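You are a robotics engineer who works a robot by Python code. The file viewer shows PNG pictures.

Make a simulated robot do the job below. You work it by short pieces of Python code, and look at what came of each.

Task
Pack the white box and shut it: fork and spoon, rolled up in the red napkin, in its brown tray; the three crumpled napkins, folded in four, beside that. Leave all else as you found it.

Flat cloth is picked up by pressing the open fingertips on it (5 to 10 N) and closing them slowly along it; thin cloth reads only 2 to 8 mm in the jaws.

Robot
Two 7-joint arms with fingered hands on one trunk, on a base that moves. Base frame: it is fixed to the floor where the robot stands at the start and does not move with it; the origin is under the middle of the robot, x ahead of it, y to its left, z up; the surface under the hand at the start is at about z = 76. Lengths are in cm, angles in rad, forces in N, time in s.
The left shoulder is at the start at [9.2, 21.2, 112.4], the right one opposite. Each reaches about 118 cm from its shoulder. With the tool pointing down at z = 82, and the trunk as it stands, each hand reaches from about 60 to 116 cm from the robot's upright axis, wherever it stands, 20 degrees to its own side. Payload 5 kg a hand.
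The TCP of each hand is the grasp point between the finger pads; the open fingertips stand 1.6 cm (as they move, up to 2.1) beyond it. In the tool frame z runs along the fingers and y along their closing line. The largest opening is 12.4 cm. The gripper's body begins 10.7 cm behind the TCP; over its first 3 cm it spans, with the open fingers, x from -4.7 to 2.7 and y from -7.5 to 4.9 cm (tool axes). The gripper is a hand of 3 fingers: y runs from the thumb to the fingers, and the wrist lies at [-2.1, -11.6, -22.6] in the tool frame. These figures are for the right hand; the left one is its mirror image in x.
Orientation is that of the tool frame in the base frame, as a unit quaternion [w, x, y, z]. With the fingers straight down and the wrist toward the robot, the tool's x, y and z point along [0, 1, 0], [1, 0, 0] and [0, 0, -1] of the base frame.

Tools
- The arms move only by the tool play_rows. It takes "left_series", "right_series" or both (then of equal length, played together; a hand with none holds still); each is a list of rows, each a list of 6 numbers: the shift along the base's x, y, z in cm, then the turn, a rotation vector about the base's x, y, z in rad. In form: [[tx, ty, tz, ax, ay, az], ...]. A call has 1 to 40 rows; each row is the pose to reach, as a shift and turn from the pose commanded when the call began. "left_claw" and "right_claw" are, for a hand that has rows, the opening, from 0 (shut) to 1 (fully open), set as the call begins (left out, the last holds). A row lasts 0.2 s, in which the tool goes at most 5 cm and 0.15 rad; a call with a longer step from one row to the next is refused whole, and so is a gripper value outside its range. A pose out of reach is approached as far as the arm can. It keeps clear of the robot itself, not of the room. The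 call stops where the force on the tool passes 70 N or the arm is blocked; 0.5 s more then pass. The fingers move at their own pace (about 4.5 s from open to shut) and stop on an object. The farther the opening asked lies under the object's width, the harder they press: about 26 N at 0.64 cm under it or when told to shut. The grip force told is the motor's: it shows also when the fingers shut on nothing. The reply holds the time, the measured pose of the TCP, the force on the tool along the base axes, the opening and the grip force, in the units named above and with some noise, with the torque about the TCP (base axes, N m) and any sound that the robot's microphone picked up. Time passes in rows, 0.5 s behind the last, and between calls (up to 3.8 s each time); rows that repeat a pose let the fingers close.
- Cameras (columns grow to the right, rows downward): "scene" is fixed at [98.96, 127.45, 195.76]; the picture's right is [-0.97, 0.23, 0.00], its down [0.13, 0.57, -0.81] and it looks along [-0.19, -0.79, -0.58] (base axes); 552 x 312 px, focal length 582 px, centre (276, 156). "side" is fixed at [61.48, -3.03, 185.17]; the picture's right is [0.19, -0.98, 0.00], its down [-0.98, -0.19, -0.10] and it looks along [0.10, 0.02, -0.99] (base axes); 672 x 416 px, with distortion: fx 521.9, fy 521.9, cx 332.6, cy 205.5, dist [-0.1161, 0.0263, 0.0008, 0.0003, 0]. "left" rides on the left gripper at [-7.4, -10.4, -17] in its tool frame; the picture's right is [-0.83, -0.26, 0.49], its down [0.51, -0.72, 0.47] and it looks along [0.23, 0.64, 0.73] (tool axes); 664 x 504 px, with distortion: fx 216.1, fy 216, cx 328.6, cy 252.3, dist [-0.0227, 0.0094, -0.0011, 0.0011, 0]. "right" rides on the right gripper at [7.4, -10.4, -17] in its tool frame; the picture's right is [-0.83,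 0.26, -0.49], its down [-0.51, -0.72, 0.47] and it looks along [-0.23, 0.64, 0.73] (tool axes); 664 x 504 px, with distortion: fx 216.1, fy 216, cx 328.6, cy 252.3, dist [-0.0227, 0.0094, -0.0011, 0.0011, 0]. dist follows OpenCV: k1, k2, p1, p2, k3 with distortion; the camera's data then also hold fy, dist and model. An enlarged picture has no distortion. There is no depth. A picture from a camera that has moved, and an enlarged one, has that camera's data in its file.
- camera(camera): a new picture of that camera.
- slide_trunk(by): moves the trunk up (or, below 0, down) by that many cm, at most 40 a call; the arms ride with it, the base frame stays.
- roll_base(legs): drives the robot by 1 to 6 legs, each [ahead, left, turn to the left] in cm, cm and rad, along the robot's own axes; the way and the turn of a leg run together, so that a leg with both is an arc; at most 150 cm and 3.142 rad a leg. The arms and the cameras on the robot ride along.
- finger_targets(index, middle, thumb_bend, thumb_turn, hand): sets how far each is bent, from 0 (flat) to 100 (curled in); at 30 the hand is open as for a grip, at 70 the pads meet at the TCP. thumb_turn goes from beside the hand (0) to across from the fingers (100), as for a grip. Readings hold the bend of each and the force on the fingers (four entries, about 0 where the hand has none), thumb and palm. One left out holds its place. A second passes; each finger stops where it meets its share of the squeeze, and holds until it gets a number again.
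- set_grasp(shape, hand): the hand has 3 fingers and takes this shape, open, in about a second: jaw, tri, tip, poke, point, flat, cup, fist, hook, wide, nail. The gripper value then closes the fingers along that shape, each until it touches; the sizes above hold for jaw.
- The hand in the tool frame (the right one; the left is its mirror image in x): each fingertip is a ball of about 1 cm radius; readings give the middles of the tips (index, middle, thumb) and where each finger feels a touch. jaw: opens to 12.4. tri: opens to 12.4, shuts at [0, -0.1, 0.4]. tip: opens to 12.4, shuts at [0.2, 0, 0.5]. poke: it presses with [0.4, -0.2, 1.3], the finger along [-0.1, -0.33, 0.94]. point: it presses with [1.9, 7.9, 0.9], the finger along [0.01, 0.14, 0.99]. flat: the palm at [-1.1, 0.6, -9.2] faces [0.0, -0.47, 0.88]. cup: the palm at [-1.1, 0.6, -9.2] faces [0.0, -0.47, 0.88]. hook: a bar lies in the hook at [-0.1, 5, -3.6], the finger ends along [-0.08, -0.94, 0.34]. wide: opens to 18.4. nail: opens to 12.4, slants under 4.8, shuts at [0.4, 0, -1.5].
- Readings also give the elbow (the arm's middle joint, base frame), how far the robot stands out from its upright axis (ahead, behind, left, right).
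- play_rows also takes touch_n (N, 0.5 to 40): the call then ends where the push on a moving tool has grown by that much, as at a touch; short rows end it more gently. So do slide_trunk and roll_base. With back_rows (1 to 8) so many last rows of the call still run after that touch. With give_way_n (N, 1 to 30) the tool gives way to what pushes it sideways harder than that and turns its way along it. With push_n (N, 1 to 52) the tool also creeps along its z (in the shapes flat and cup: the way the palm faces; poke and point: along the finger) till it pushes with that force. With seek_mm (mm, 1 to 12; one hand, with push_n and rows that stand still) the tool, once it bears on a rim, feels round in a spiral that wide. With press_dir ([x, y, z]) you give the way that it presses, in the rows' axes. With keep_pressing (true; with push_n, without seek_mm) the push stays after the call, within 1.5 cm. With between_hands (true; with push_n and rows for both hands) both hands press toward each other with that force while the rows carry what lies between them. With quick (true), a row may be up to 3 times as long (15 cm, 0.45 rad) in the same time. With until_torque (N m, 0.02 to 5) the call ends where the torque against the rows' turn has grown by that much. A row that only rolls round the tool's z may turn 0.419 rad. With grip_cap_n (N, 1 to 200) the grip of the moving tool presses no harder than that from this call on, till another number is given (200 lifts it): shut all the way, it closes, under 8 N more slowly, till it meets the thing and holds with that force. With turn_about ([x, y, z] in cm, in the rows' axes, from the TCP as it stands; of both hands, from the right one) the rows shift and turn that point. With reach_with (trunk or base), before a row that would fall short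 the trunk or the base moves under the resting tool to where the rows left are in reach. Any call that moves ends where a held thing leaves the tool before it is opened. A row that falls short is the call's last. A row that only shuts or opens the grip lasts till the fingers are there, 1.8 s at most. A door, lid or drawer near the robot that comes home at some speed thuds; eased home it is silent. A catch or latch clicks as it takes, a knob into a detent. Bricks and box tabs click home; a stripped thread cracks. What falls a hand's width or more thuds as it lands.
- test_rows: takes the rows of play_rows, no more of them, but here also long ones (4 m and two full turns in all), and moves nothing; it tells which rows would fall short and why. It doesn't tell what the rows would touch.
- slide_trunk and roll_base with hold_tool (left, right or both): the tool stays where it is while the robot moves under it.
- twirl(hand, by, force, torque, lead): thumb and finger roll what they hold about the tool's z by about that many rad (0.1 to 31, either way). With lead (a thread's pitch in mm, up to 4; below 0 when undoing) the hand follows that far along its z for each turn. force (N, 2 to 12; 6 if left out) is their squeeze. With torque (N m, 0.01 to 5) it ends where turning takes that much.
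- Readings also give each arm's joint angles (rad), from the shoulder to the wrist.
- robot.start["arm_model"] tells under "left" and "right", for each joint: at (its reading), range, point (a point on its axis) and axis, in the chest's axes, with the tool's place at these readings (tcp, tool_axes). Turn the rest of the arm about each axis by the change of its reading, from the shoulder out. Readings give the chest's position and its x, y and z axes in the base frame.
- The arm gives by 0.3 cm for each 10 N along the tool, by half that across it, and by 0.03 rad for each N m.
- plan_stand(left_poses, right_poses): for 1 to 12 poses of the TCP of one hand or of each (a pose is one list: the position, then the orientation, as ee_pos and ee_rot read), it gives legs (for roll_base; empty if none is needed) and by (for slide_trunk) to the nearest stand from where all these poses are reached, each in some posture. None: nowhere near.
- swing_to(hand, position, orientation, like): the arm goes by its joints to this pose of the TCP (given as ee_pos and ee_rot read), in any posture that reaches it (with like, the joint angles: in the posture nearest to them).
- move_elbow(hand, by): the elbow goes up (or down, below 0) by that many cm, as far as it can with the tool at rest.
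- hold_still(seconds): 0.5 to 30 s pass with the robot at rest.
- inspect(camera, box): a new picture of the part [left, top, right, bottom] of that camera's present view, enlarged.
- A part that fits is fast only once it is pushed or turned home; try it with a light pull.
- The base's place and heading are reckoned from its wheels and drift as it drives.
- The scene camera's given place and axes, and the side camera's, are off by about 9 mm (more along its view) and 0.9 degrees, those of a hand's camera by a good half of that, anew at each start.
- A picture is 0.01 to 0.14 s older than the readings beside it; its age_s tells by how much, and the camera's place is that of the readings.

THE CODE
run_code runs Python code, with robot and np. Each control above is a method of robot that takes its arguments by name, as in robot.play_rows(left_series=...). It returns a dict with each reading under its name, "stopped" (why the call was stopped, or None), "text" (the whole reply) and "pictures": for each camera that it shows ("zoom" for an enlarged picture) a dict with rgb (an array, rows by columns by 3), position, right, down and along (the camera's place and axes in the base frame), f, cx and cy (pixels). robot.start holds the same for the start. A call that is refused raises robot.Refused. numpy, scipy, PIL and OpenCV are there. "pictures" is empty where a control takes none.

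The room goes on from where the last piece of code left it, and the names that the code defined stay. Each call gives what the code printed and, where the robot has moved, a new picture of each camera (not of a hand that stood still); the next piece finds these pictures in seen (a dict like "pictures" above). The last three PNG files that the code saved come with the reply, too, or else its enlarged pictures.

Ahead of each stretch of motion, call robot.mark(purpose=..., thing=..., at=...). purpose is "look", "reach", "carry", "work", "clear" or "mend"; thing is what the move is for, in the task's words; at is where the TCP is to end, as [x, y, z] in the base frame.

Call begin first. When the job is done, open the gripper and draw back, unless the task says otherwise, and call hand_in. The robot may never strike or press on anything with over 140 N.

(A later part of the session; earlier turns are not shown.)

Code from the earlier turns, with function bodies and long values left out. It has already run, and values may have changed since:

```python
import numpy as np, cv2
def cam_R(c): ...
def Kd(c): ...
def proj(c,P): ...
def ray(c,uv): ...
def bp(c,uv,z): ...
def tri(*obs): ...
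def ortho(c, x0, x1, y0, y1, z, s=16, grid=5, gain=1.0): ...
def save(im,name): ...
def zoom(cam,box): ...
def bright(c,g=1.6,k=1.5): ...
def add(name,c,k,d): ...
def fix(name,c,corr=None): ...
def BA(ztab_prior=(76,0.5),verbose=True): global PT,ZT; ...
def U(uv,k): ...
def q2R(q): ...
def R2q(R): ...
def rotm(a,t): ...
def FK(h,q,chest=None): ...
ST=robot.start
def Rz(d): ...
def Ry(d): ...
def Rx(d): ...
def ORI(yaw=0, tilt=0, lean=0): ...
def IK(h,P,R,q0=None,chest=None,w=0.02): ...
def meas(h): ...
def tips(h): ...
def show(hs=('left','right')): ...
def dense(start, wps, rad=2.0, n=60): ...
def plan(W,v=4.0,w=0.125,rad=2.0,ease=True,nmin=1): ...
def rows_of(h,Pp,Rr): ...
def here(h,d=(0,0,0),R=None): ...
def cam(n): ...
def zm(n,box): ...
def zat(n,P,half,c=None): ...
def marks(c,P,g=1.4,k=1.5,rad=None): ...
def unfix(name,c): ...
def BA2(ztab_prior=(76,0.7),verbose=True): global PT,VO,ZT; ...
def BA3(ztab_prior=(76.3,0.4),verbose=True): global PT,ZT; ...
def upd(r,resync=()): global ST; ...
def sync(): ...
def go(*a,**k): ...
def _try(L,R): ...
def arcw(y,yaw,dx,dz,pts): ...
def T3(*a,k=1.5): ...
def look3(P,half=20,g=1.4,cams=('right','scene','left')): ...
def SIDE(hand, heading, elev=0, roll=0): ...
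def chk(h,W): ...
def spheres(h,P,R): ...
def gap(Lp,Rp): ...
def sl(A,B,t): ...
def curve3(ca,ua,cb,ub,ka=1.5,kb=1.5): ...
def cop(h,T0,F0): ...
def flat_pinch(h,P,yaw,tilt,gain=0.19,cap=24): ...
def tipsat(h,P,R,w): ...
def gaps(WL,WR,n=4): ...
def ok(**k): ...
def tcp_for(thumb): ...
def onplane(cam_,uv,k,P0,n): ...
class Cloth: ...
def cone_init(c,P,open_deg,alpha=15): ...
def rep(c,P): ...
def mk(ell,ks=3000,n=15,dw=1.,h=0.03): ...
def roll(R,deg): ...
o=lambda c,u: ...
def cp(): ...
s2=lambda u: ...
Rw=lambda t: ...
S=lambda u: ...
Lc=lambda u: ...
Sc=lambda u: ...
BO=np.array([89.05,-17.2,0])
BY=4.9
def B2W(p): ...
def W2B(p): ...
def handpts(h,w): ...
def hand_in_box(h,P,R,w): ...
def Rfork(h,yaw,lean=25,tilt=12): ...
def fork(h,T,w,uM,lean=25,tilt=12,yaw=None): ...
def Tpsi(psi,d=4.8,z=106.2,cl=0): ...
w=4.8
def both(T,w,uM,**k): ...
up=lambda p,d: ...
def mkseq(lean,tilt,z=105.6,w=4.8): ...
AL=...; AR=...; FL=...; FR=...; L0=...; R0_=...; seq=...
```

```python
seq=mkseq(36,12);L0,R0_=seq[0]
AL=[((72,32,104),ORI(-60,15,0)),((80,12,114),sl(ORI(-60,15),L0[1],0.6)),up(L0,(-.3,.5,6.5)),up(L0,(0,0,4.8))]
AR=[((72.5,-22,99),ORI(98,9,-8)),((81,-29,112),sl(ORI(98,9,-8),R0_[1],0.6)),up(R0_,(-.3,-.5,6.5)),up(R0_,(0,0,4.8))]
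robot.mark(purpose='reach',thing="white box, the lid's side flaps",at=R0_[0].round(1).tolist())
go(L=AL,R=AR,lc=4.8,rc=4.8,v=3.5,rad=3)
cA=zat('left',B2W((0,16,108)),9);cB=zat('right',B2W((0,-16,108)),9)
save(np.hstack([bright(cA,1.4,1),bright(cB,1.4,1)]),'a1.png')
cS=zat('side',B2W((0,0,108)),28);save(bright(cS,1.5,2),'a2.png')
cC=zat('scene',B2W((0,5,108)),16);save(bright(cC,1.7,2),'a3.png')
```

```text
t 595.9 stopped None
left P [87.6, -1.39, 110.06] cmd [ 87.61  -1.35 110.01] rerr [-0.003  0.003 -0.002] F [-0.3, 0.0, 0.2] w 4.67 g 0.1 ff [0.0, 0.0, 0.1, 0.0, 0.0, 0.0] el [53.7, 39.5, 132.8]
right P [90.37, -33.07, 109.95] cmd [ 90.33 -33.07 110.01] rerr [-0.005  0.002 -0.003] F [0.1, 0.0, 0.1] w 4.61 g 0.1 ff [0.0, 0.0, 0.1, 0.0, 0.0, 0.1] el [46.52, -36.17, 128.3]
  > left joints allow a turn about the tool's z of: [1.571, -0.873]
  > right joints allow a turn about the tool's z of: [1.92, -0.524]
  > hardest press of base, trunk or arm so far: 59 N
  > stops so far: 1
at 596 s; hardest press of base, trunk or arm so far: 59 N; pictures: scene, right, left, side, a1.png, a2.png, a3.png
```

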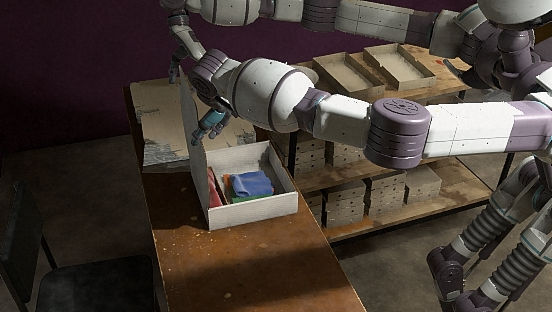

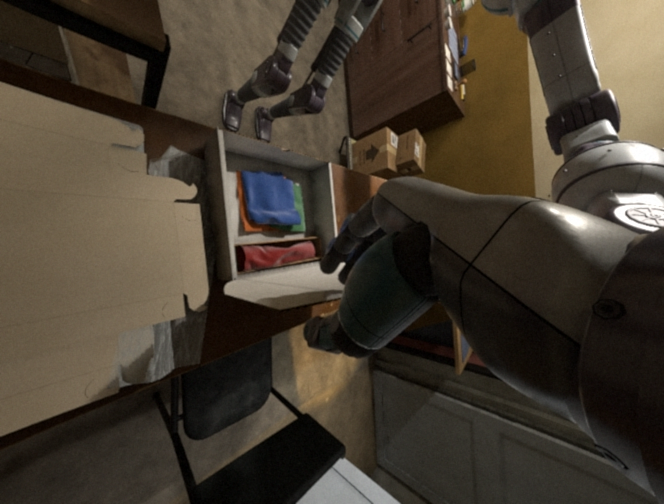

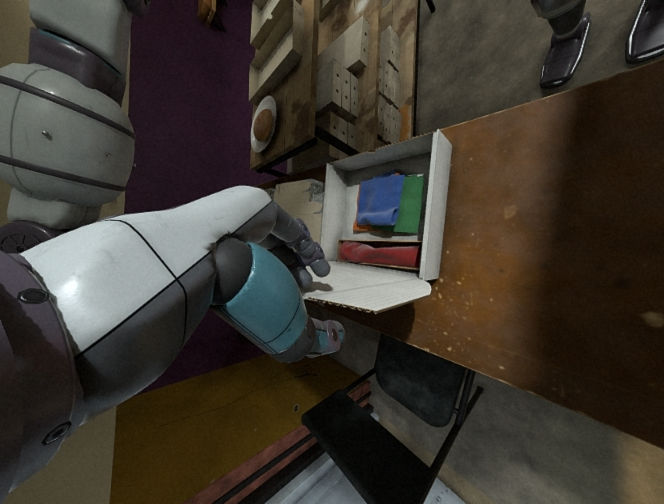

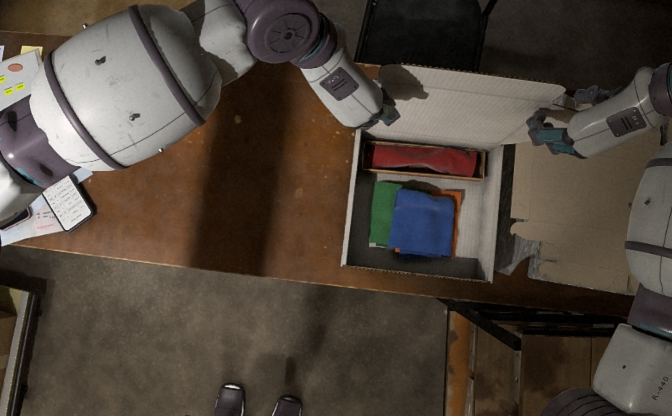

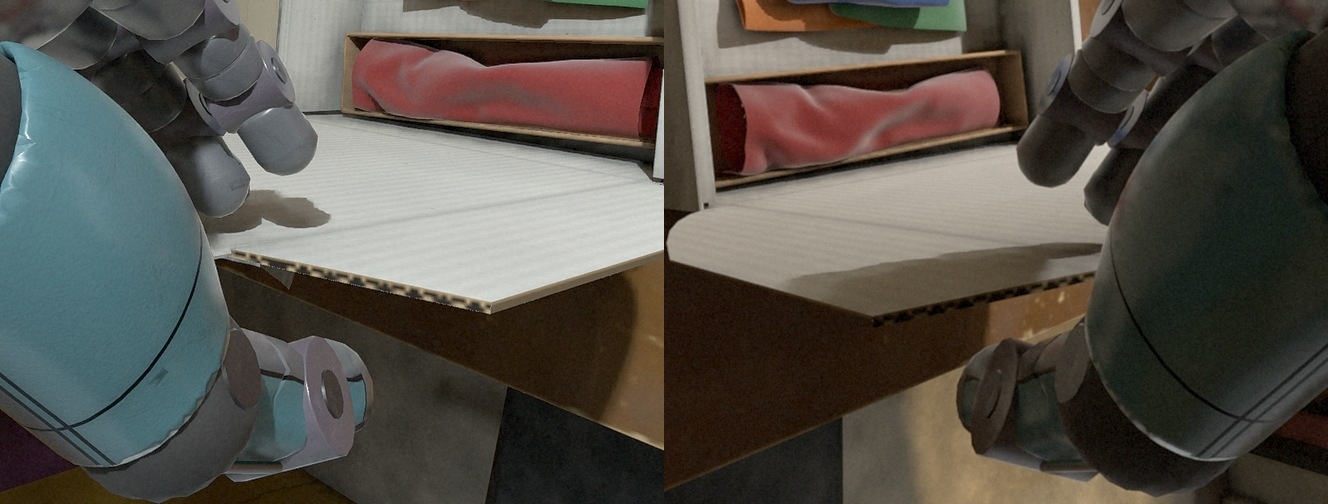

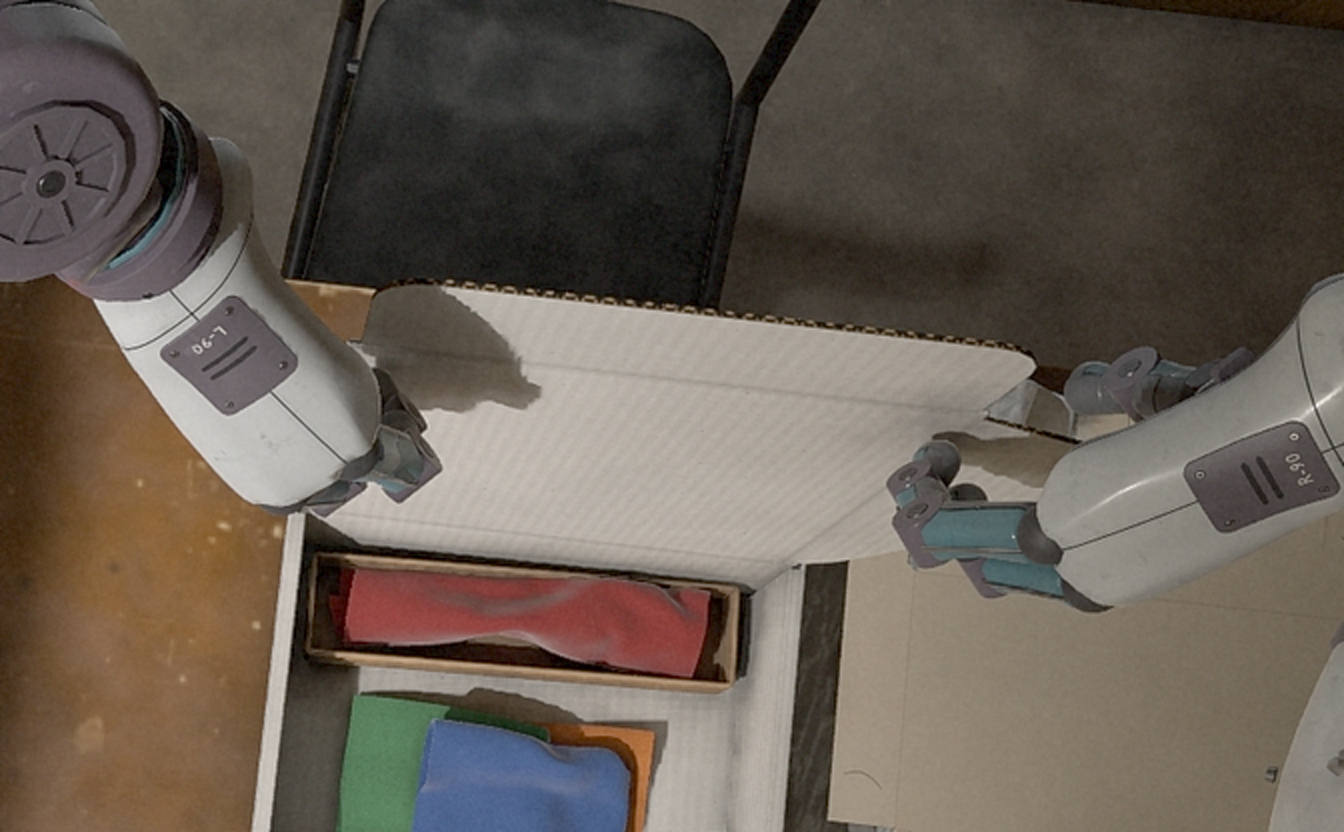

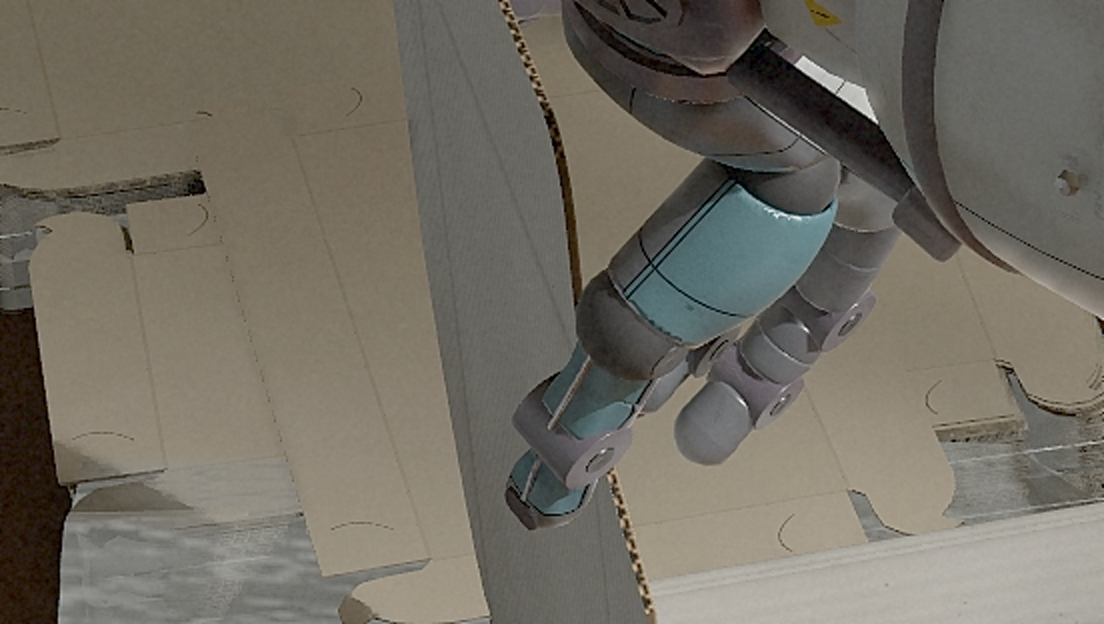

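```python
for c,uvs,s in ((cA,[(492,302),(232,251)],1),(cB,[(874-664,318)],-1)):
    for uv,z in zip(uvs,(108.25,110.7)):
        print(s,W2B(bp(c,np.array([uv],float),z)[0]).round(2))
print(W2B(tri((cB,np.array([874-664,318.])),(cS,U((1076,439),2)))[0]))
print(W2B(tips('left')).round(2),W2B(tips('right')).round(2))
print('right thumb seen by side',W2B(bp(cS,U([(1088,388)],2),110.4)).round(2),'middle',W2B(bp(cS,U([(938,463)],2),109.5)).round(2))
```

```text
1 [ -0.15  21.24 108.25]
1 [-2.000e-02  1.486e+01  1.107e+02]
-1 [  0.58 -20.26 108.25]
[  1.1813606  -19.35163267 106.84      ]
[[ -2.58  13.99 108.46]
 [ -1.13  12.41 109.62]
 [  2.38  18.3  110.54]] [[ -2.46 -14.03 108.43]
 [ -1.09 -12.43 109.37]
 [  2.55 -18.34 110.44]]
right thumb seen by side [[  2.35 -18.1  110.4 ]] middle [[ -1.37 -12.33 109.5 ]]
at 596 s; hardest press of base, trunk or arm so far: 59 N; pictures: none, as the robot has not moved
```

```python
OL=np.array([-0.5,0.4,0]);OR=np.array([0.2,0,0])
FL=[up(s[0],OL) for s in seq];FR=[up(s[1],OR) for s in seq]
go(L=[FL[0]],R=[FR[0]],v=1.6,hold=1)
F0={h:np.array(ST[h+'_contact_force']) for h in ('left','right')}
robot.mark(purpose='work',thing="white box, fold the side flaps in",at=FR[5][0].round(1).tolist())
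go(L=FL[1:3],R=FR[1:3],v=1.0,w=0.08,rad=0.5,hold=1)
cA=zat('left',B2W((-2,14,103)),14);cB=zat('right',B2W((-2,-14,103)),14)
save(np.hstack([bright(cA,1.4,1),bright(cB,1.4,1)]),'a1.png')
cS=zat('side',B2W((-3,0,105)),28);save(bright(cS,1.5,2),'a2.png')
```

```text
t 597.6 stopped None
left P [87.11, -0.93, 105.18] cmd [ 87.11  -0.95 105.21] rerr [0.004 0.    0.   ] F [-0.4, 0.1, 0.2] w 4.7 g 0.1 ff [0.0, 0.0, 0.0, 0.0, 0.2, 0.1] el [53.9, 40.31, 130.6]
right P [90.58, -33.08, 105.18] cmd [ 90.53 -33.07 105.21] rerr [ 0.004  0.001 -0.002] F [0.1, -0.3, 0.2] w 4.7 g 0.1 ff [0.0, 0.0, 0.0, 0.0, 0.0, 0.0] el [46.4, -36.3, 125.8]
  > left joints allow a turn about the tool's z of: [1.745, -0.873]
  > right joints allow a turn about the tool's z of: [1.92, -0.524]
  > hardest press of base, trunk or arm so far: 59 N
  > stops so far: 1
t 600.9 stopped None
left P [85.2, -2.51, 106.86] cmd [ 85.15  -2.53 106.85] rerr [-0.001 -0.001 -0.003] F [-1.0, 2.5, -1.4] w 4.83 g 0.0 ff [0.0, 2.3, 0.1, 0.0, 2.7, 0.0] el [50.89, 50.49, 131.92]
right P [88.34, -31.9, 106.9] cmd [ 88.32 -31.84 106.85] rerr [0.002 0.001 0.009] F [0.7, -2.7, -0.1] w 4.7 g 0.0 ff [0.0, 1.9, 0.1, 0.1, 2.6, 0.0] el [33.61, -48.71, 120.3]
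  > left joints allow a turn about the tool's z of: [0.0, -2.967]
  > right joints allow a turn about the tool's z of: [1.222, -1.571]
  > hardest press of base, trunk or arm so far: 59 N
  > stops so far: 1
at 601 s; hardest press of base, trunk or arm so far: 59 N; pictures: scene, right, left, side, a1.png, a2.png
```

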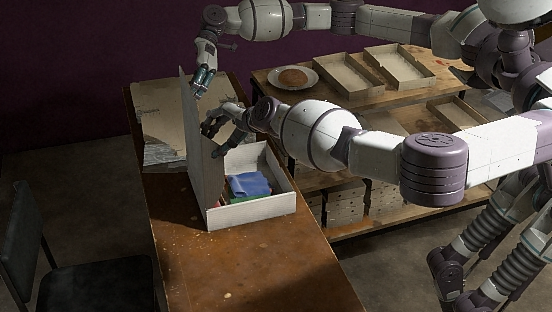

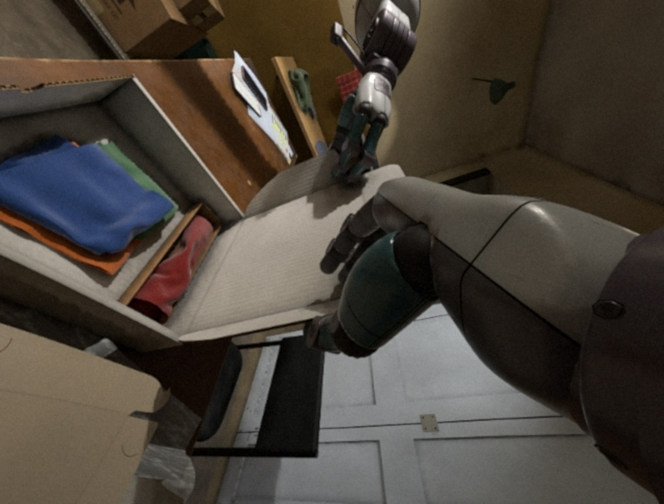

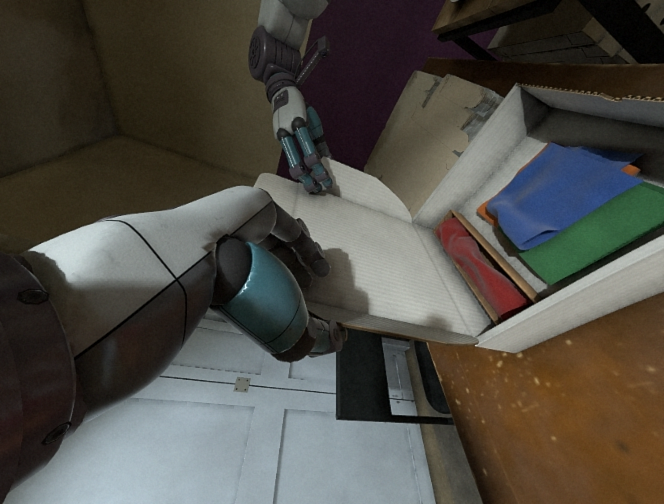

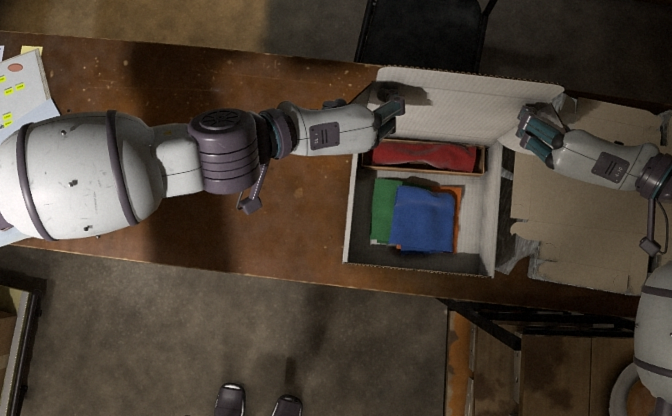

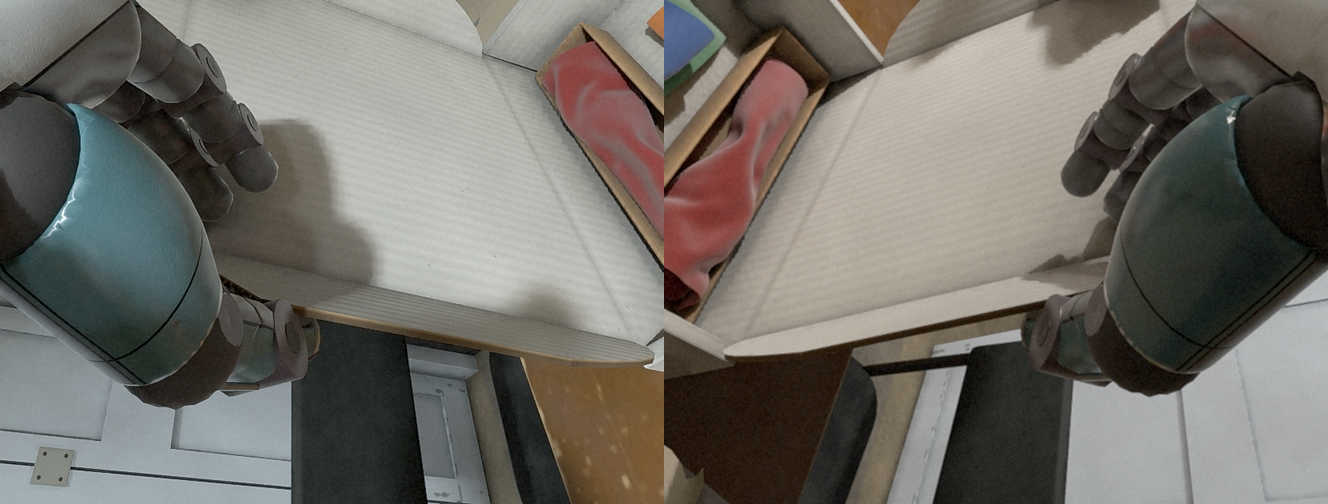

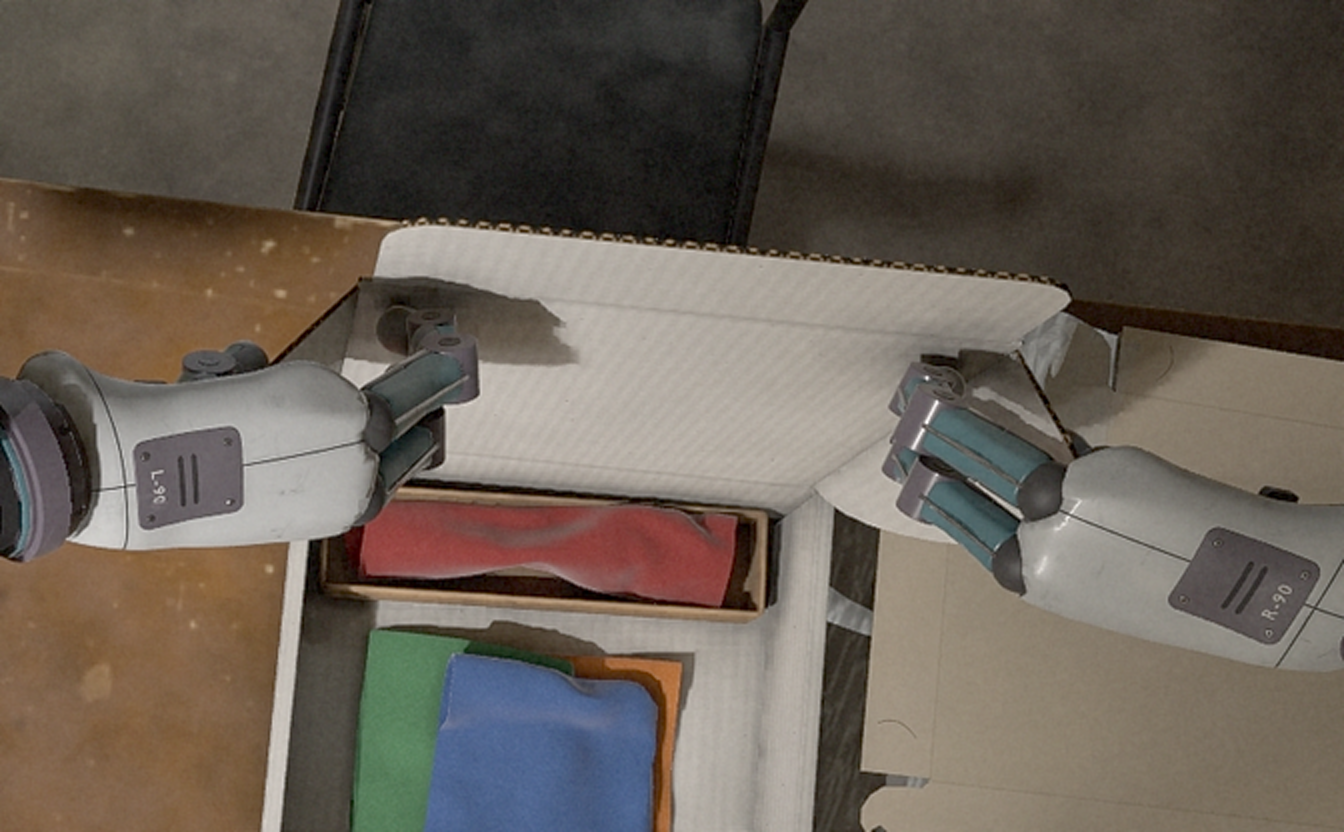

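```python
mid=both(Tpsi(105,z=105.6),w,0.1,lean=36,tilt=12)
go(L=[FL[3],FL[4],up(mid[0],OL),FL[5]],R=[FR[3],FR[4],up(mid[1],OR),FR[5]],v=1.0,w=0.08,rad=0.5,hold=2)
cA=zat('left',B2W((-2,8,100)),20);cB=zat('right',B2W((-2,-8,100)),20)
save(np.hstack([bright(cA,1.4,1),bright(cB,1.4,1)]),'a1.png')
cS=zat('side',B2W((-3,0,105)),28);save(bright(cS,1.5,2),'a2.png')
```

```text
t 603.9 stopped None
left P [84.24, -7.74, 107.44] cmd [ 84.16  -7.91 107.41] rerr [ 0.    -0.004  0.011] F [-1.1, 4.4, -0.4] w 4.77 g 0.1 ff [0.0, 0.0, 0.0, 0.0, 3.8, 0.1] el [51.9, 47.5, 118.89]
right P [86.45, -26.86, 107.5] cmd [ 86.44 -26.71 107.41] rerr [-0.001 -0.005  0.   ] F [0.4, -4.5, 0.0] w 4.7 g 0.1 ff [0.0, 0.0, 0.0, 0.0, 3.8, 0.0] el [28.2, -51.81, 119.6]
  > left joints allow a turn about the tool's z of: [0.524, -2.618]
  > right joints allow a turn about the tool's z of: [0.698, -2.269]
  > hardest press of base, trunk or arm so far: 59 N
  > stops so far: 1
at 604 s; hardest press of base, trunk or arm so far: 59 N; pictures: scene, right, left, side, a1.png, a2.png
```

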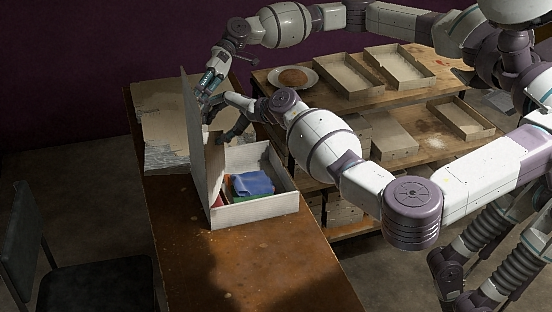

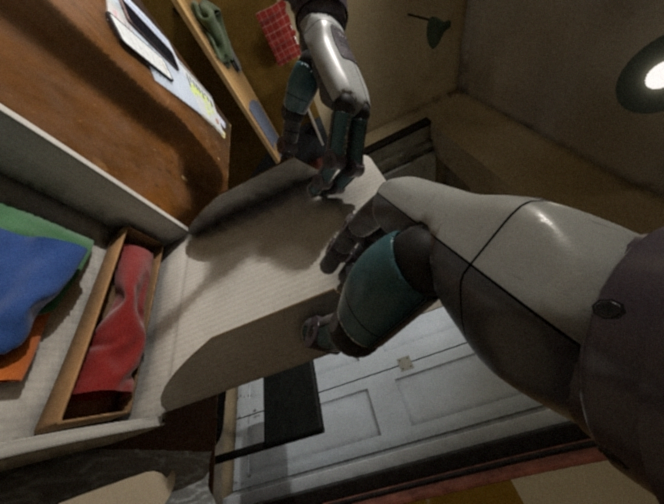

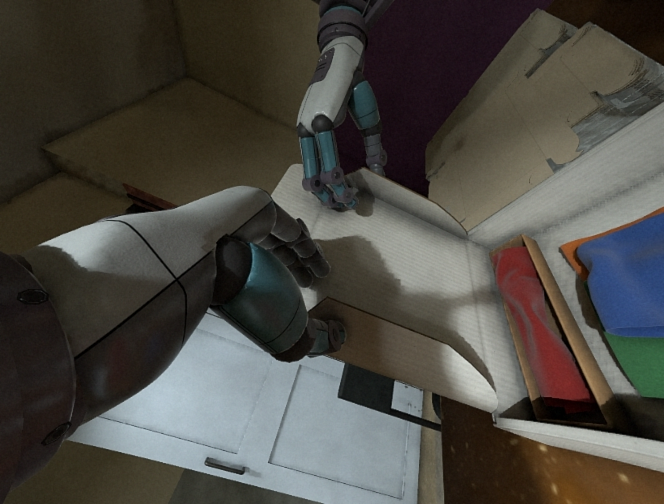

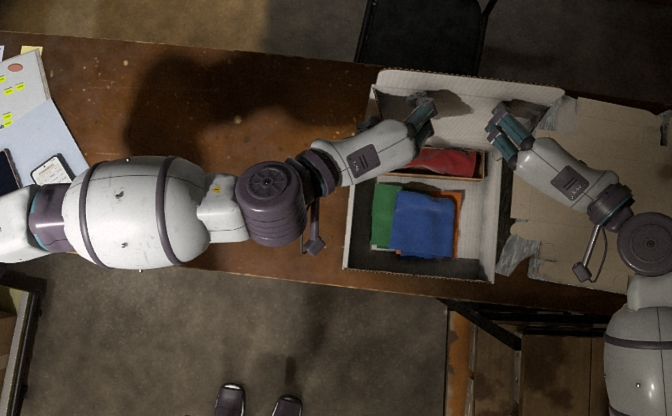

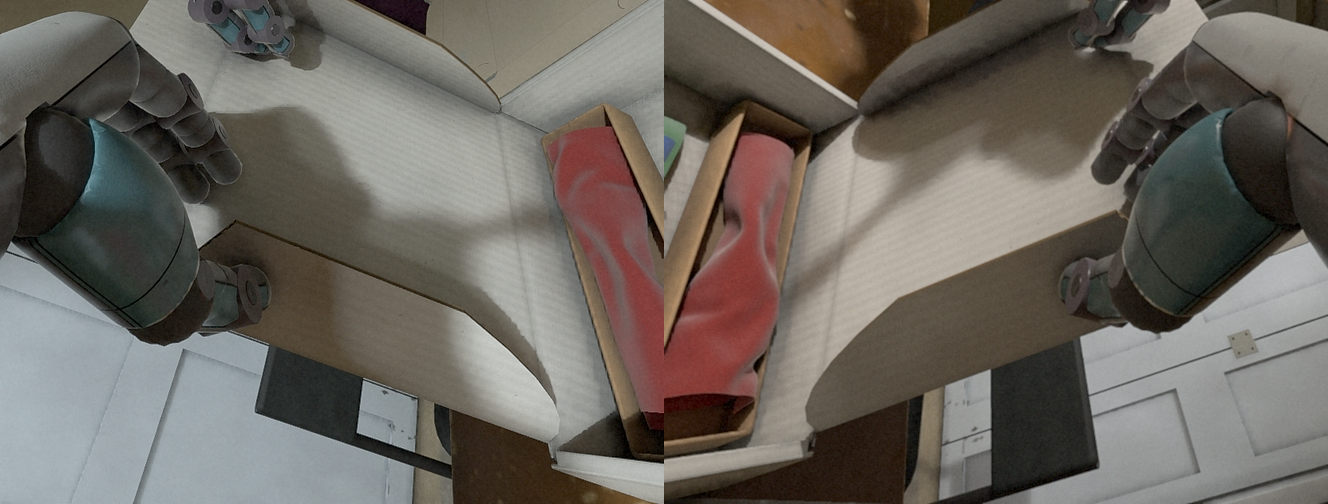

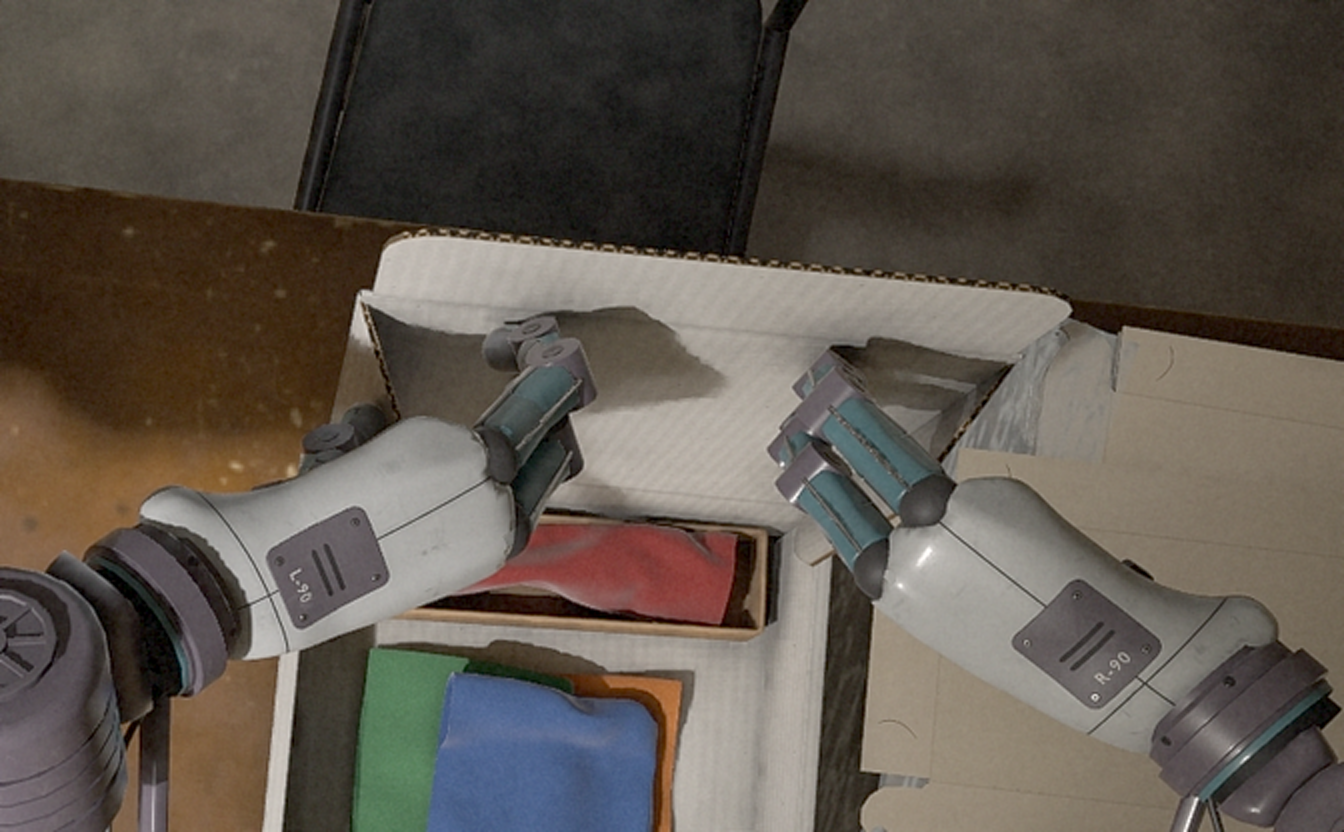

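```python
m95=both(Tpsi(95,z=105.6),w,0.0,lean=36,tilt=12)
go(L=[up(m95[0],OL)],R=[up(m95[1],OR)],v=1.0,w=0.08,hold=3)
cA=zat('left',B2W((-2,8,100)),20);cB=zat('right',B2W((-2,-8,100)),20)
save(np.hstack([bright(cA,1.4,1),bright(cB,1.4,1)]),'a1.png')
cS=zat('side',B2W((-3,0,105)),28);save(bright(cS,1.5,2),'a2.png')
```

```text
t 605.3 stopped None
left P [84.09, -5.62, 107.61] cmd [ 84.08  -5.59 107.59] rerr [-0.    -0.003  0.003] F [-0.7, 1.4, 0.2] w 4.67 g 0.0 ff [0.0, 0.0, 0.0, 0.0, 1.6, 0.0] el [50.9, 49.0, 116.59]
right P [86.77, -29.02, 107.62] cmd [ 86.75 -29.   107.59] rerr [-0.006 -0.002  0.   ] F [0.1, -1.6, 0.5] w 4.7 g 0.1 ff [0.0, 0.0, 0.0, 0.0, 1.5, 0.0] el [26.98, -52.4, 119.51]
  > left joints allow a turn about the tool's z of: [0.698, -2.618]
  > right joints allow a turn about the tool's z of: [1.222, -2.269]
  > hardest press of base, trunk or arm so far: 59 N
  > stops so far: 1
at 606 s; hardest press of base, trunk or arm so far: 59 N; pictures: scene, right, left, side, a1.png, a2.png
```

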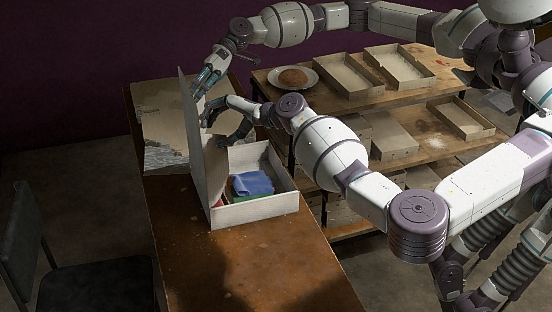

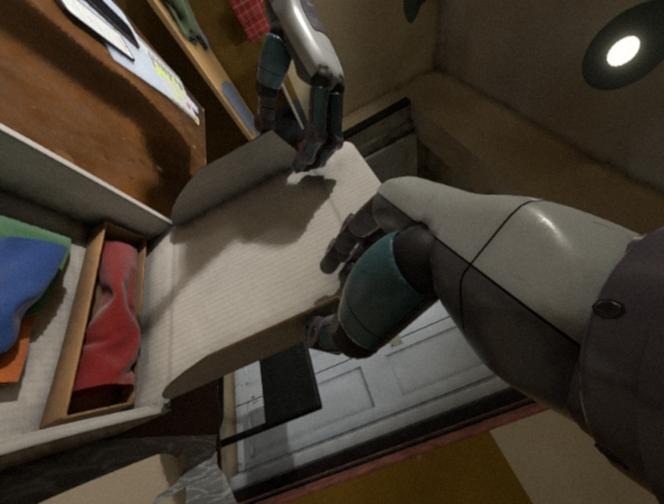

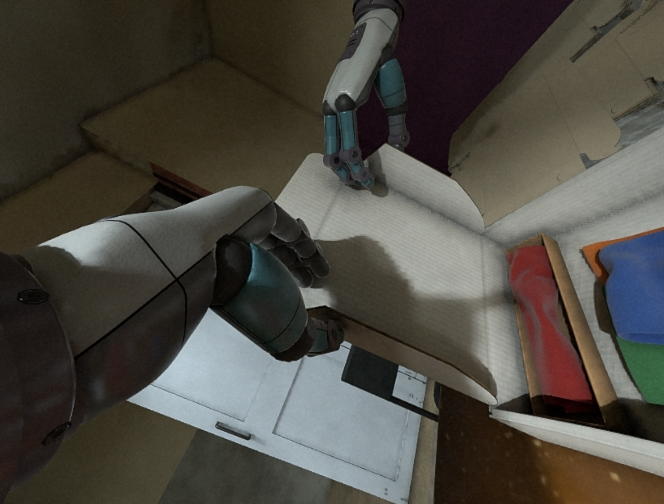

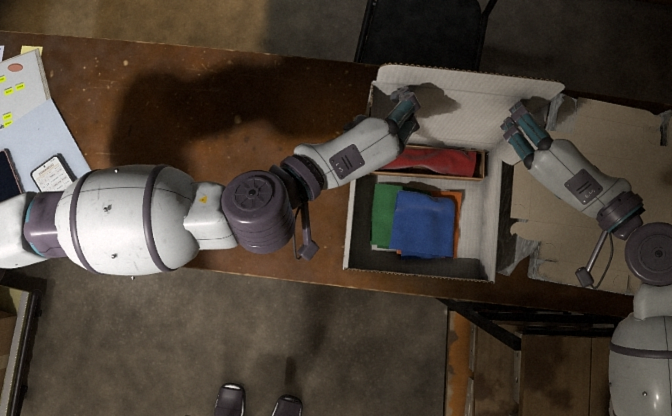

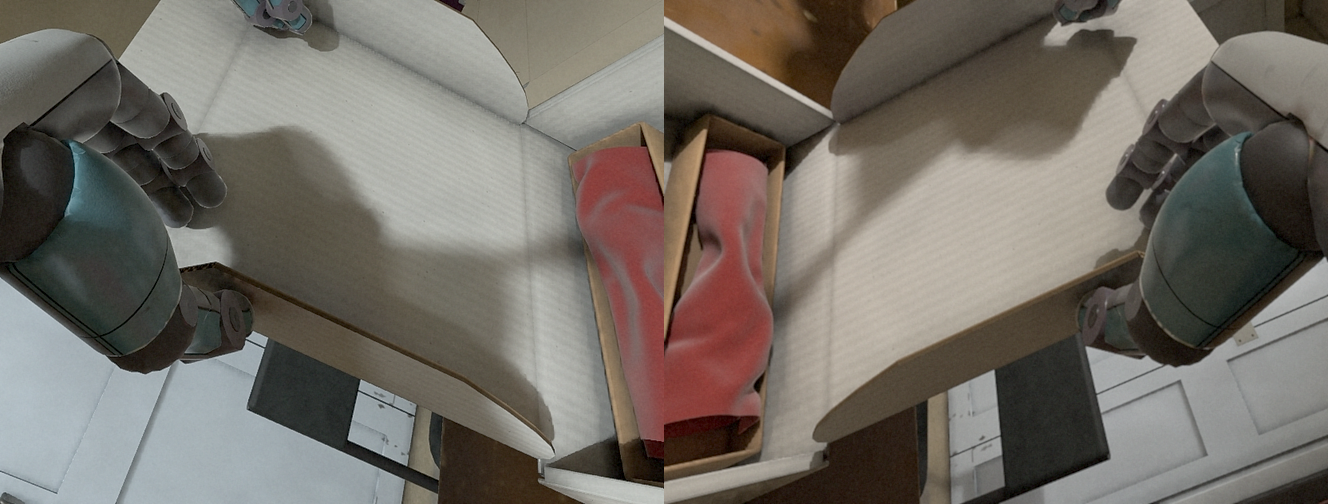

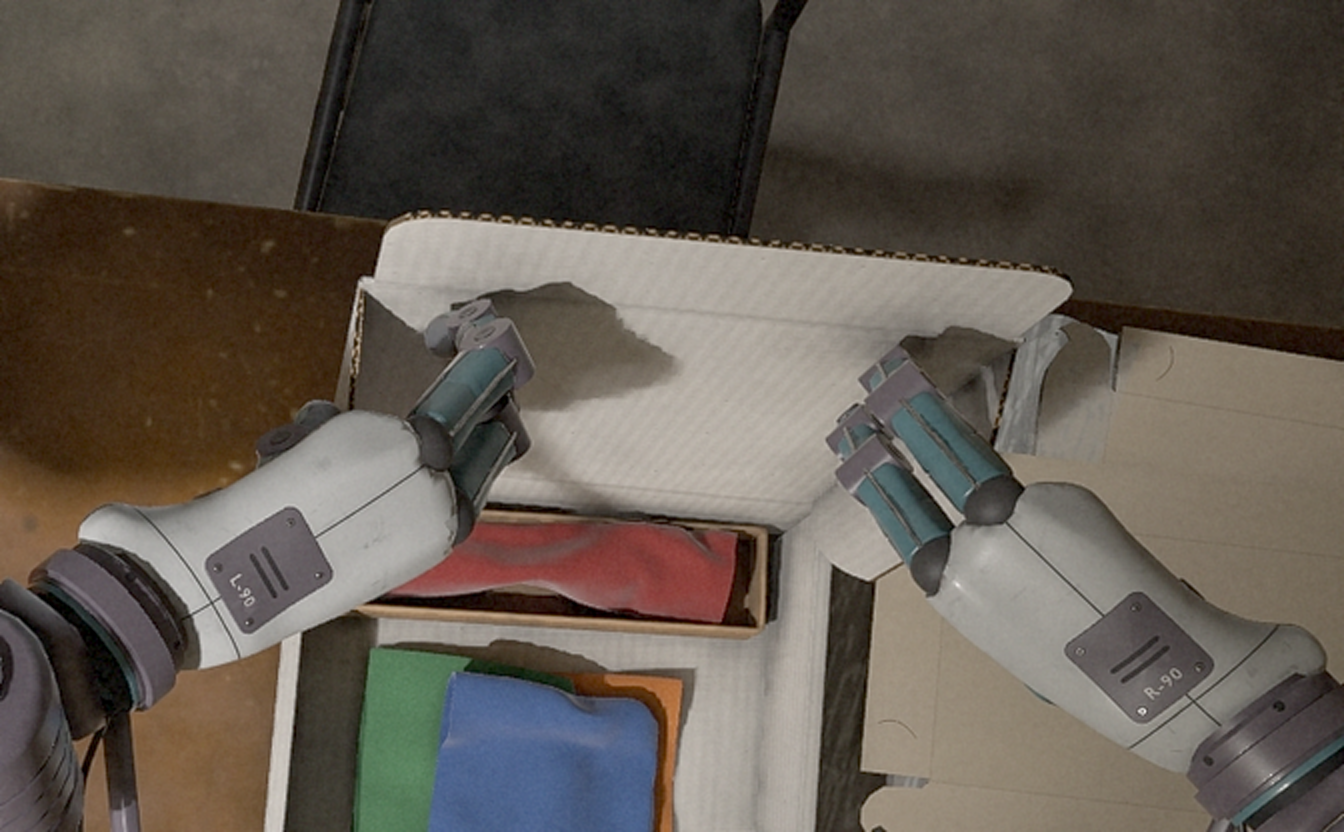

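```python
cA=zat('left',B2W((-2.5,13.5,86.5)),5.5);cB=zat('right',B2W((-2.5,-13.5,86.5)),5.5)
save(np.hstack([bright(cA,1.3,1),bright(cB,1.5,1)]),'a1.png')
cC=zat('right',B2W((-3.5,13.5,90)),11);cD=zat('left',B2W((-3.5,-13.5,90)),11)
save(np.hstack([bright(cC,1.8,1),bright(cD,1.4,1)]),'a2.png')
cE=zat('scene',B2W((-3.5,13.5,91)),14);save(bright(cE,1.7,2),'a3.png')
```

```text
at 606 s; hardest press of base, trunk or arm so far: 59 N; pictures: a1.png, a2.png, a3.png
```

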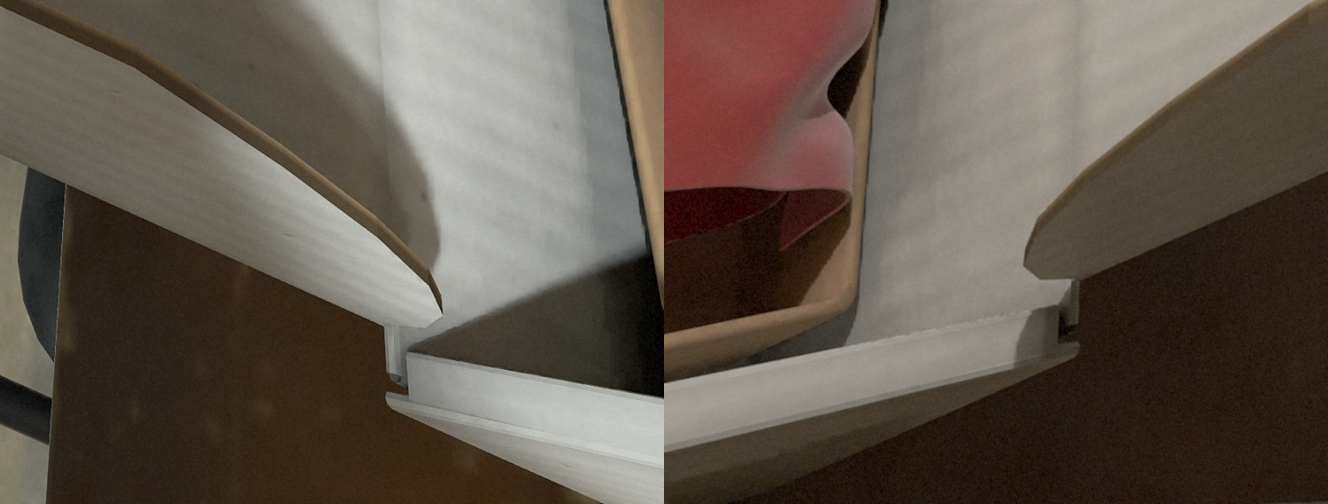

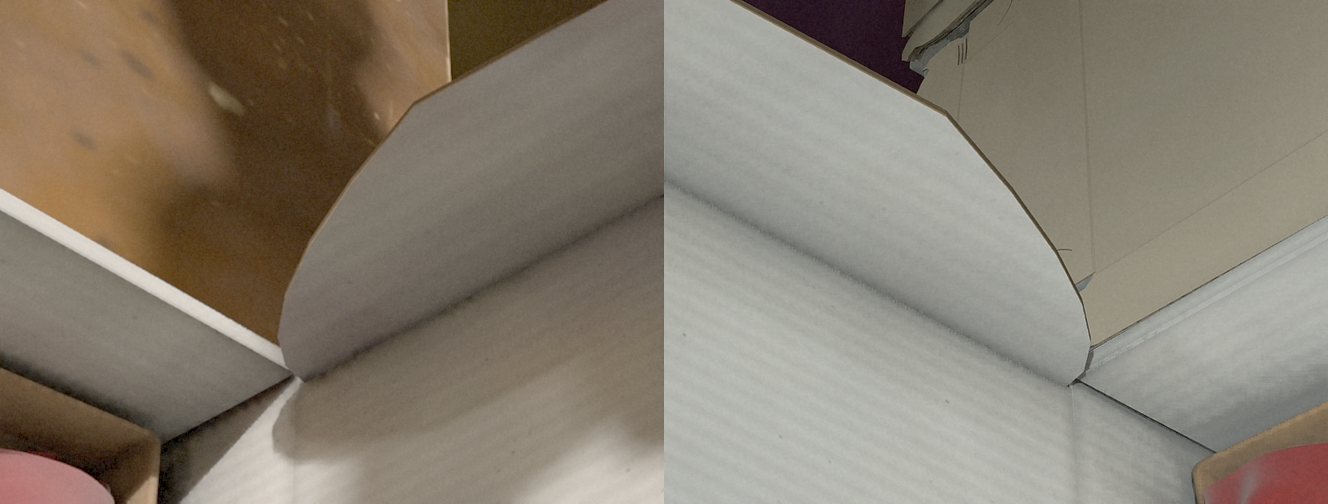

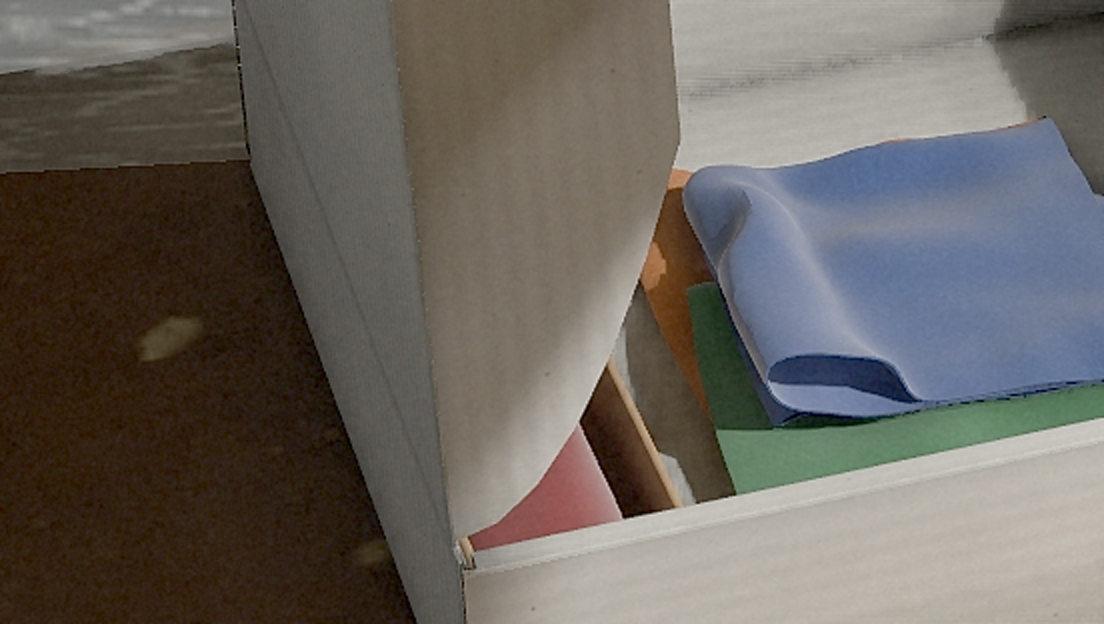

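```python
cF=zat('side',B2W((-27,0,84)),18);save(bright(cF,1.6,1.5),'a1.png')
cG=zat('scene',B2W((0,0,114)),16);save(bright(cG,1.8,2),'a2.png')
cH=zat('side',B2W((-1,0,108)),20);save(bright(cH,1.5,1.5),'a3.png')
```

```text
at 606 s; hardest press of base, trunk or arm so far: 59 N; pictures: a1.png, a2.png, a3.png
```

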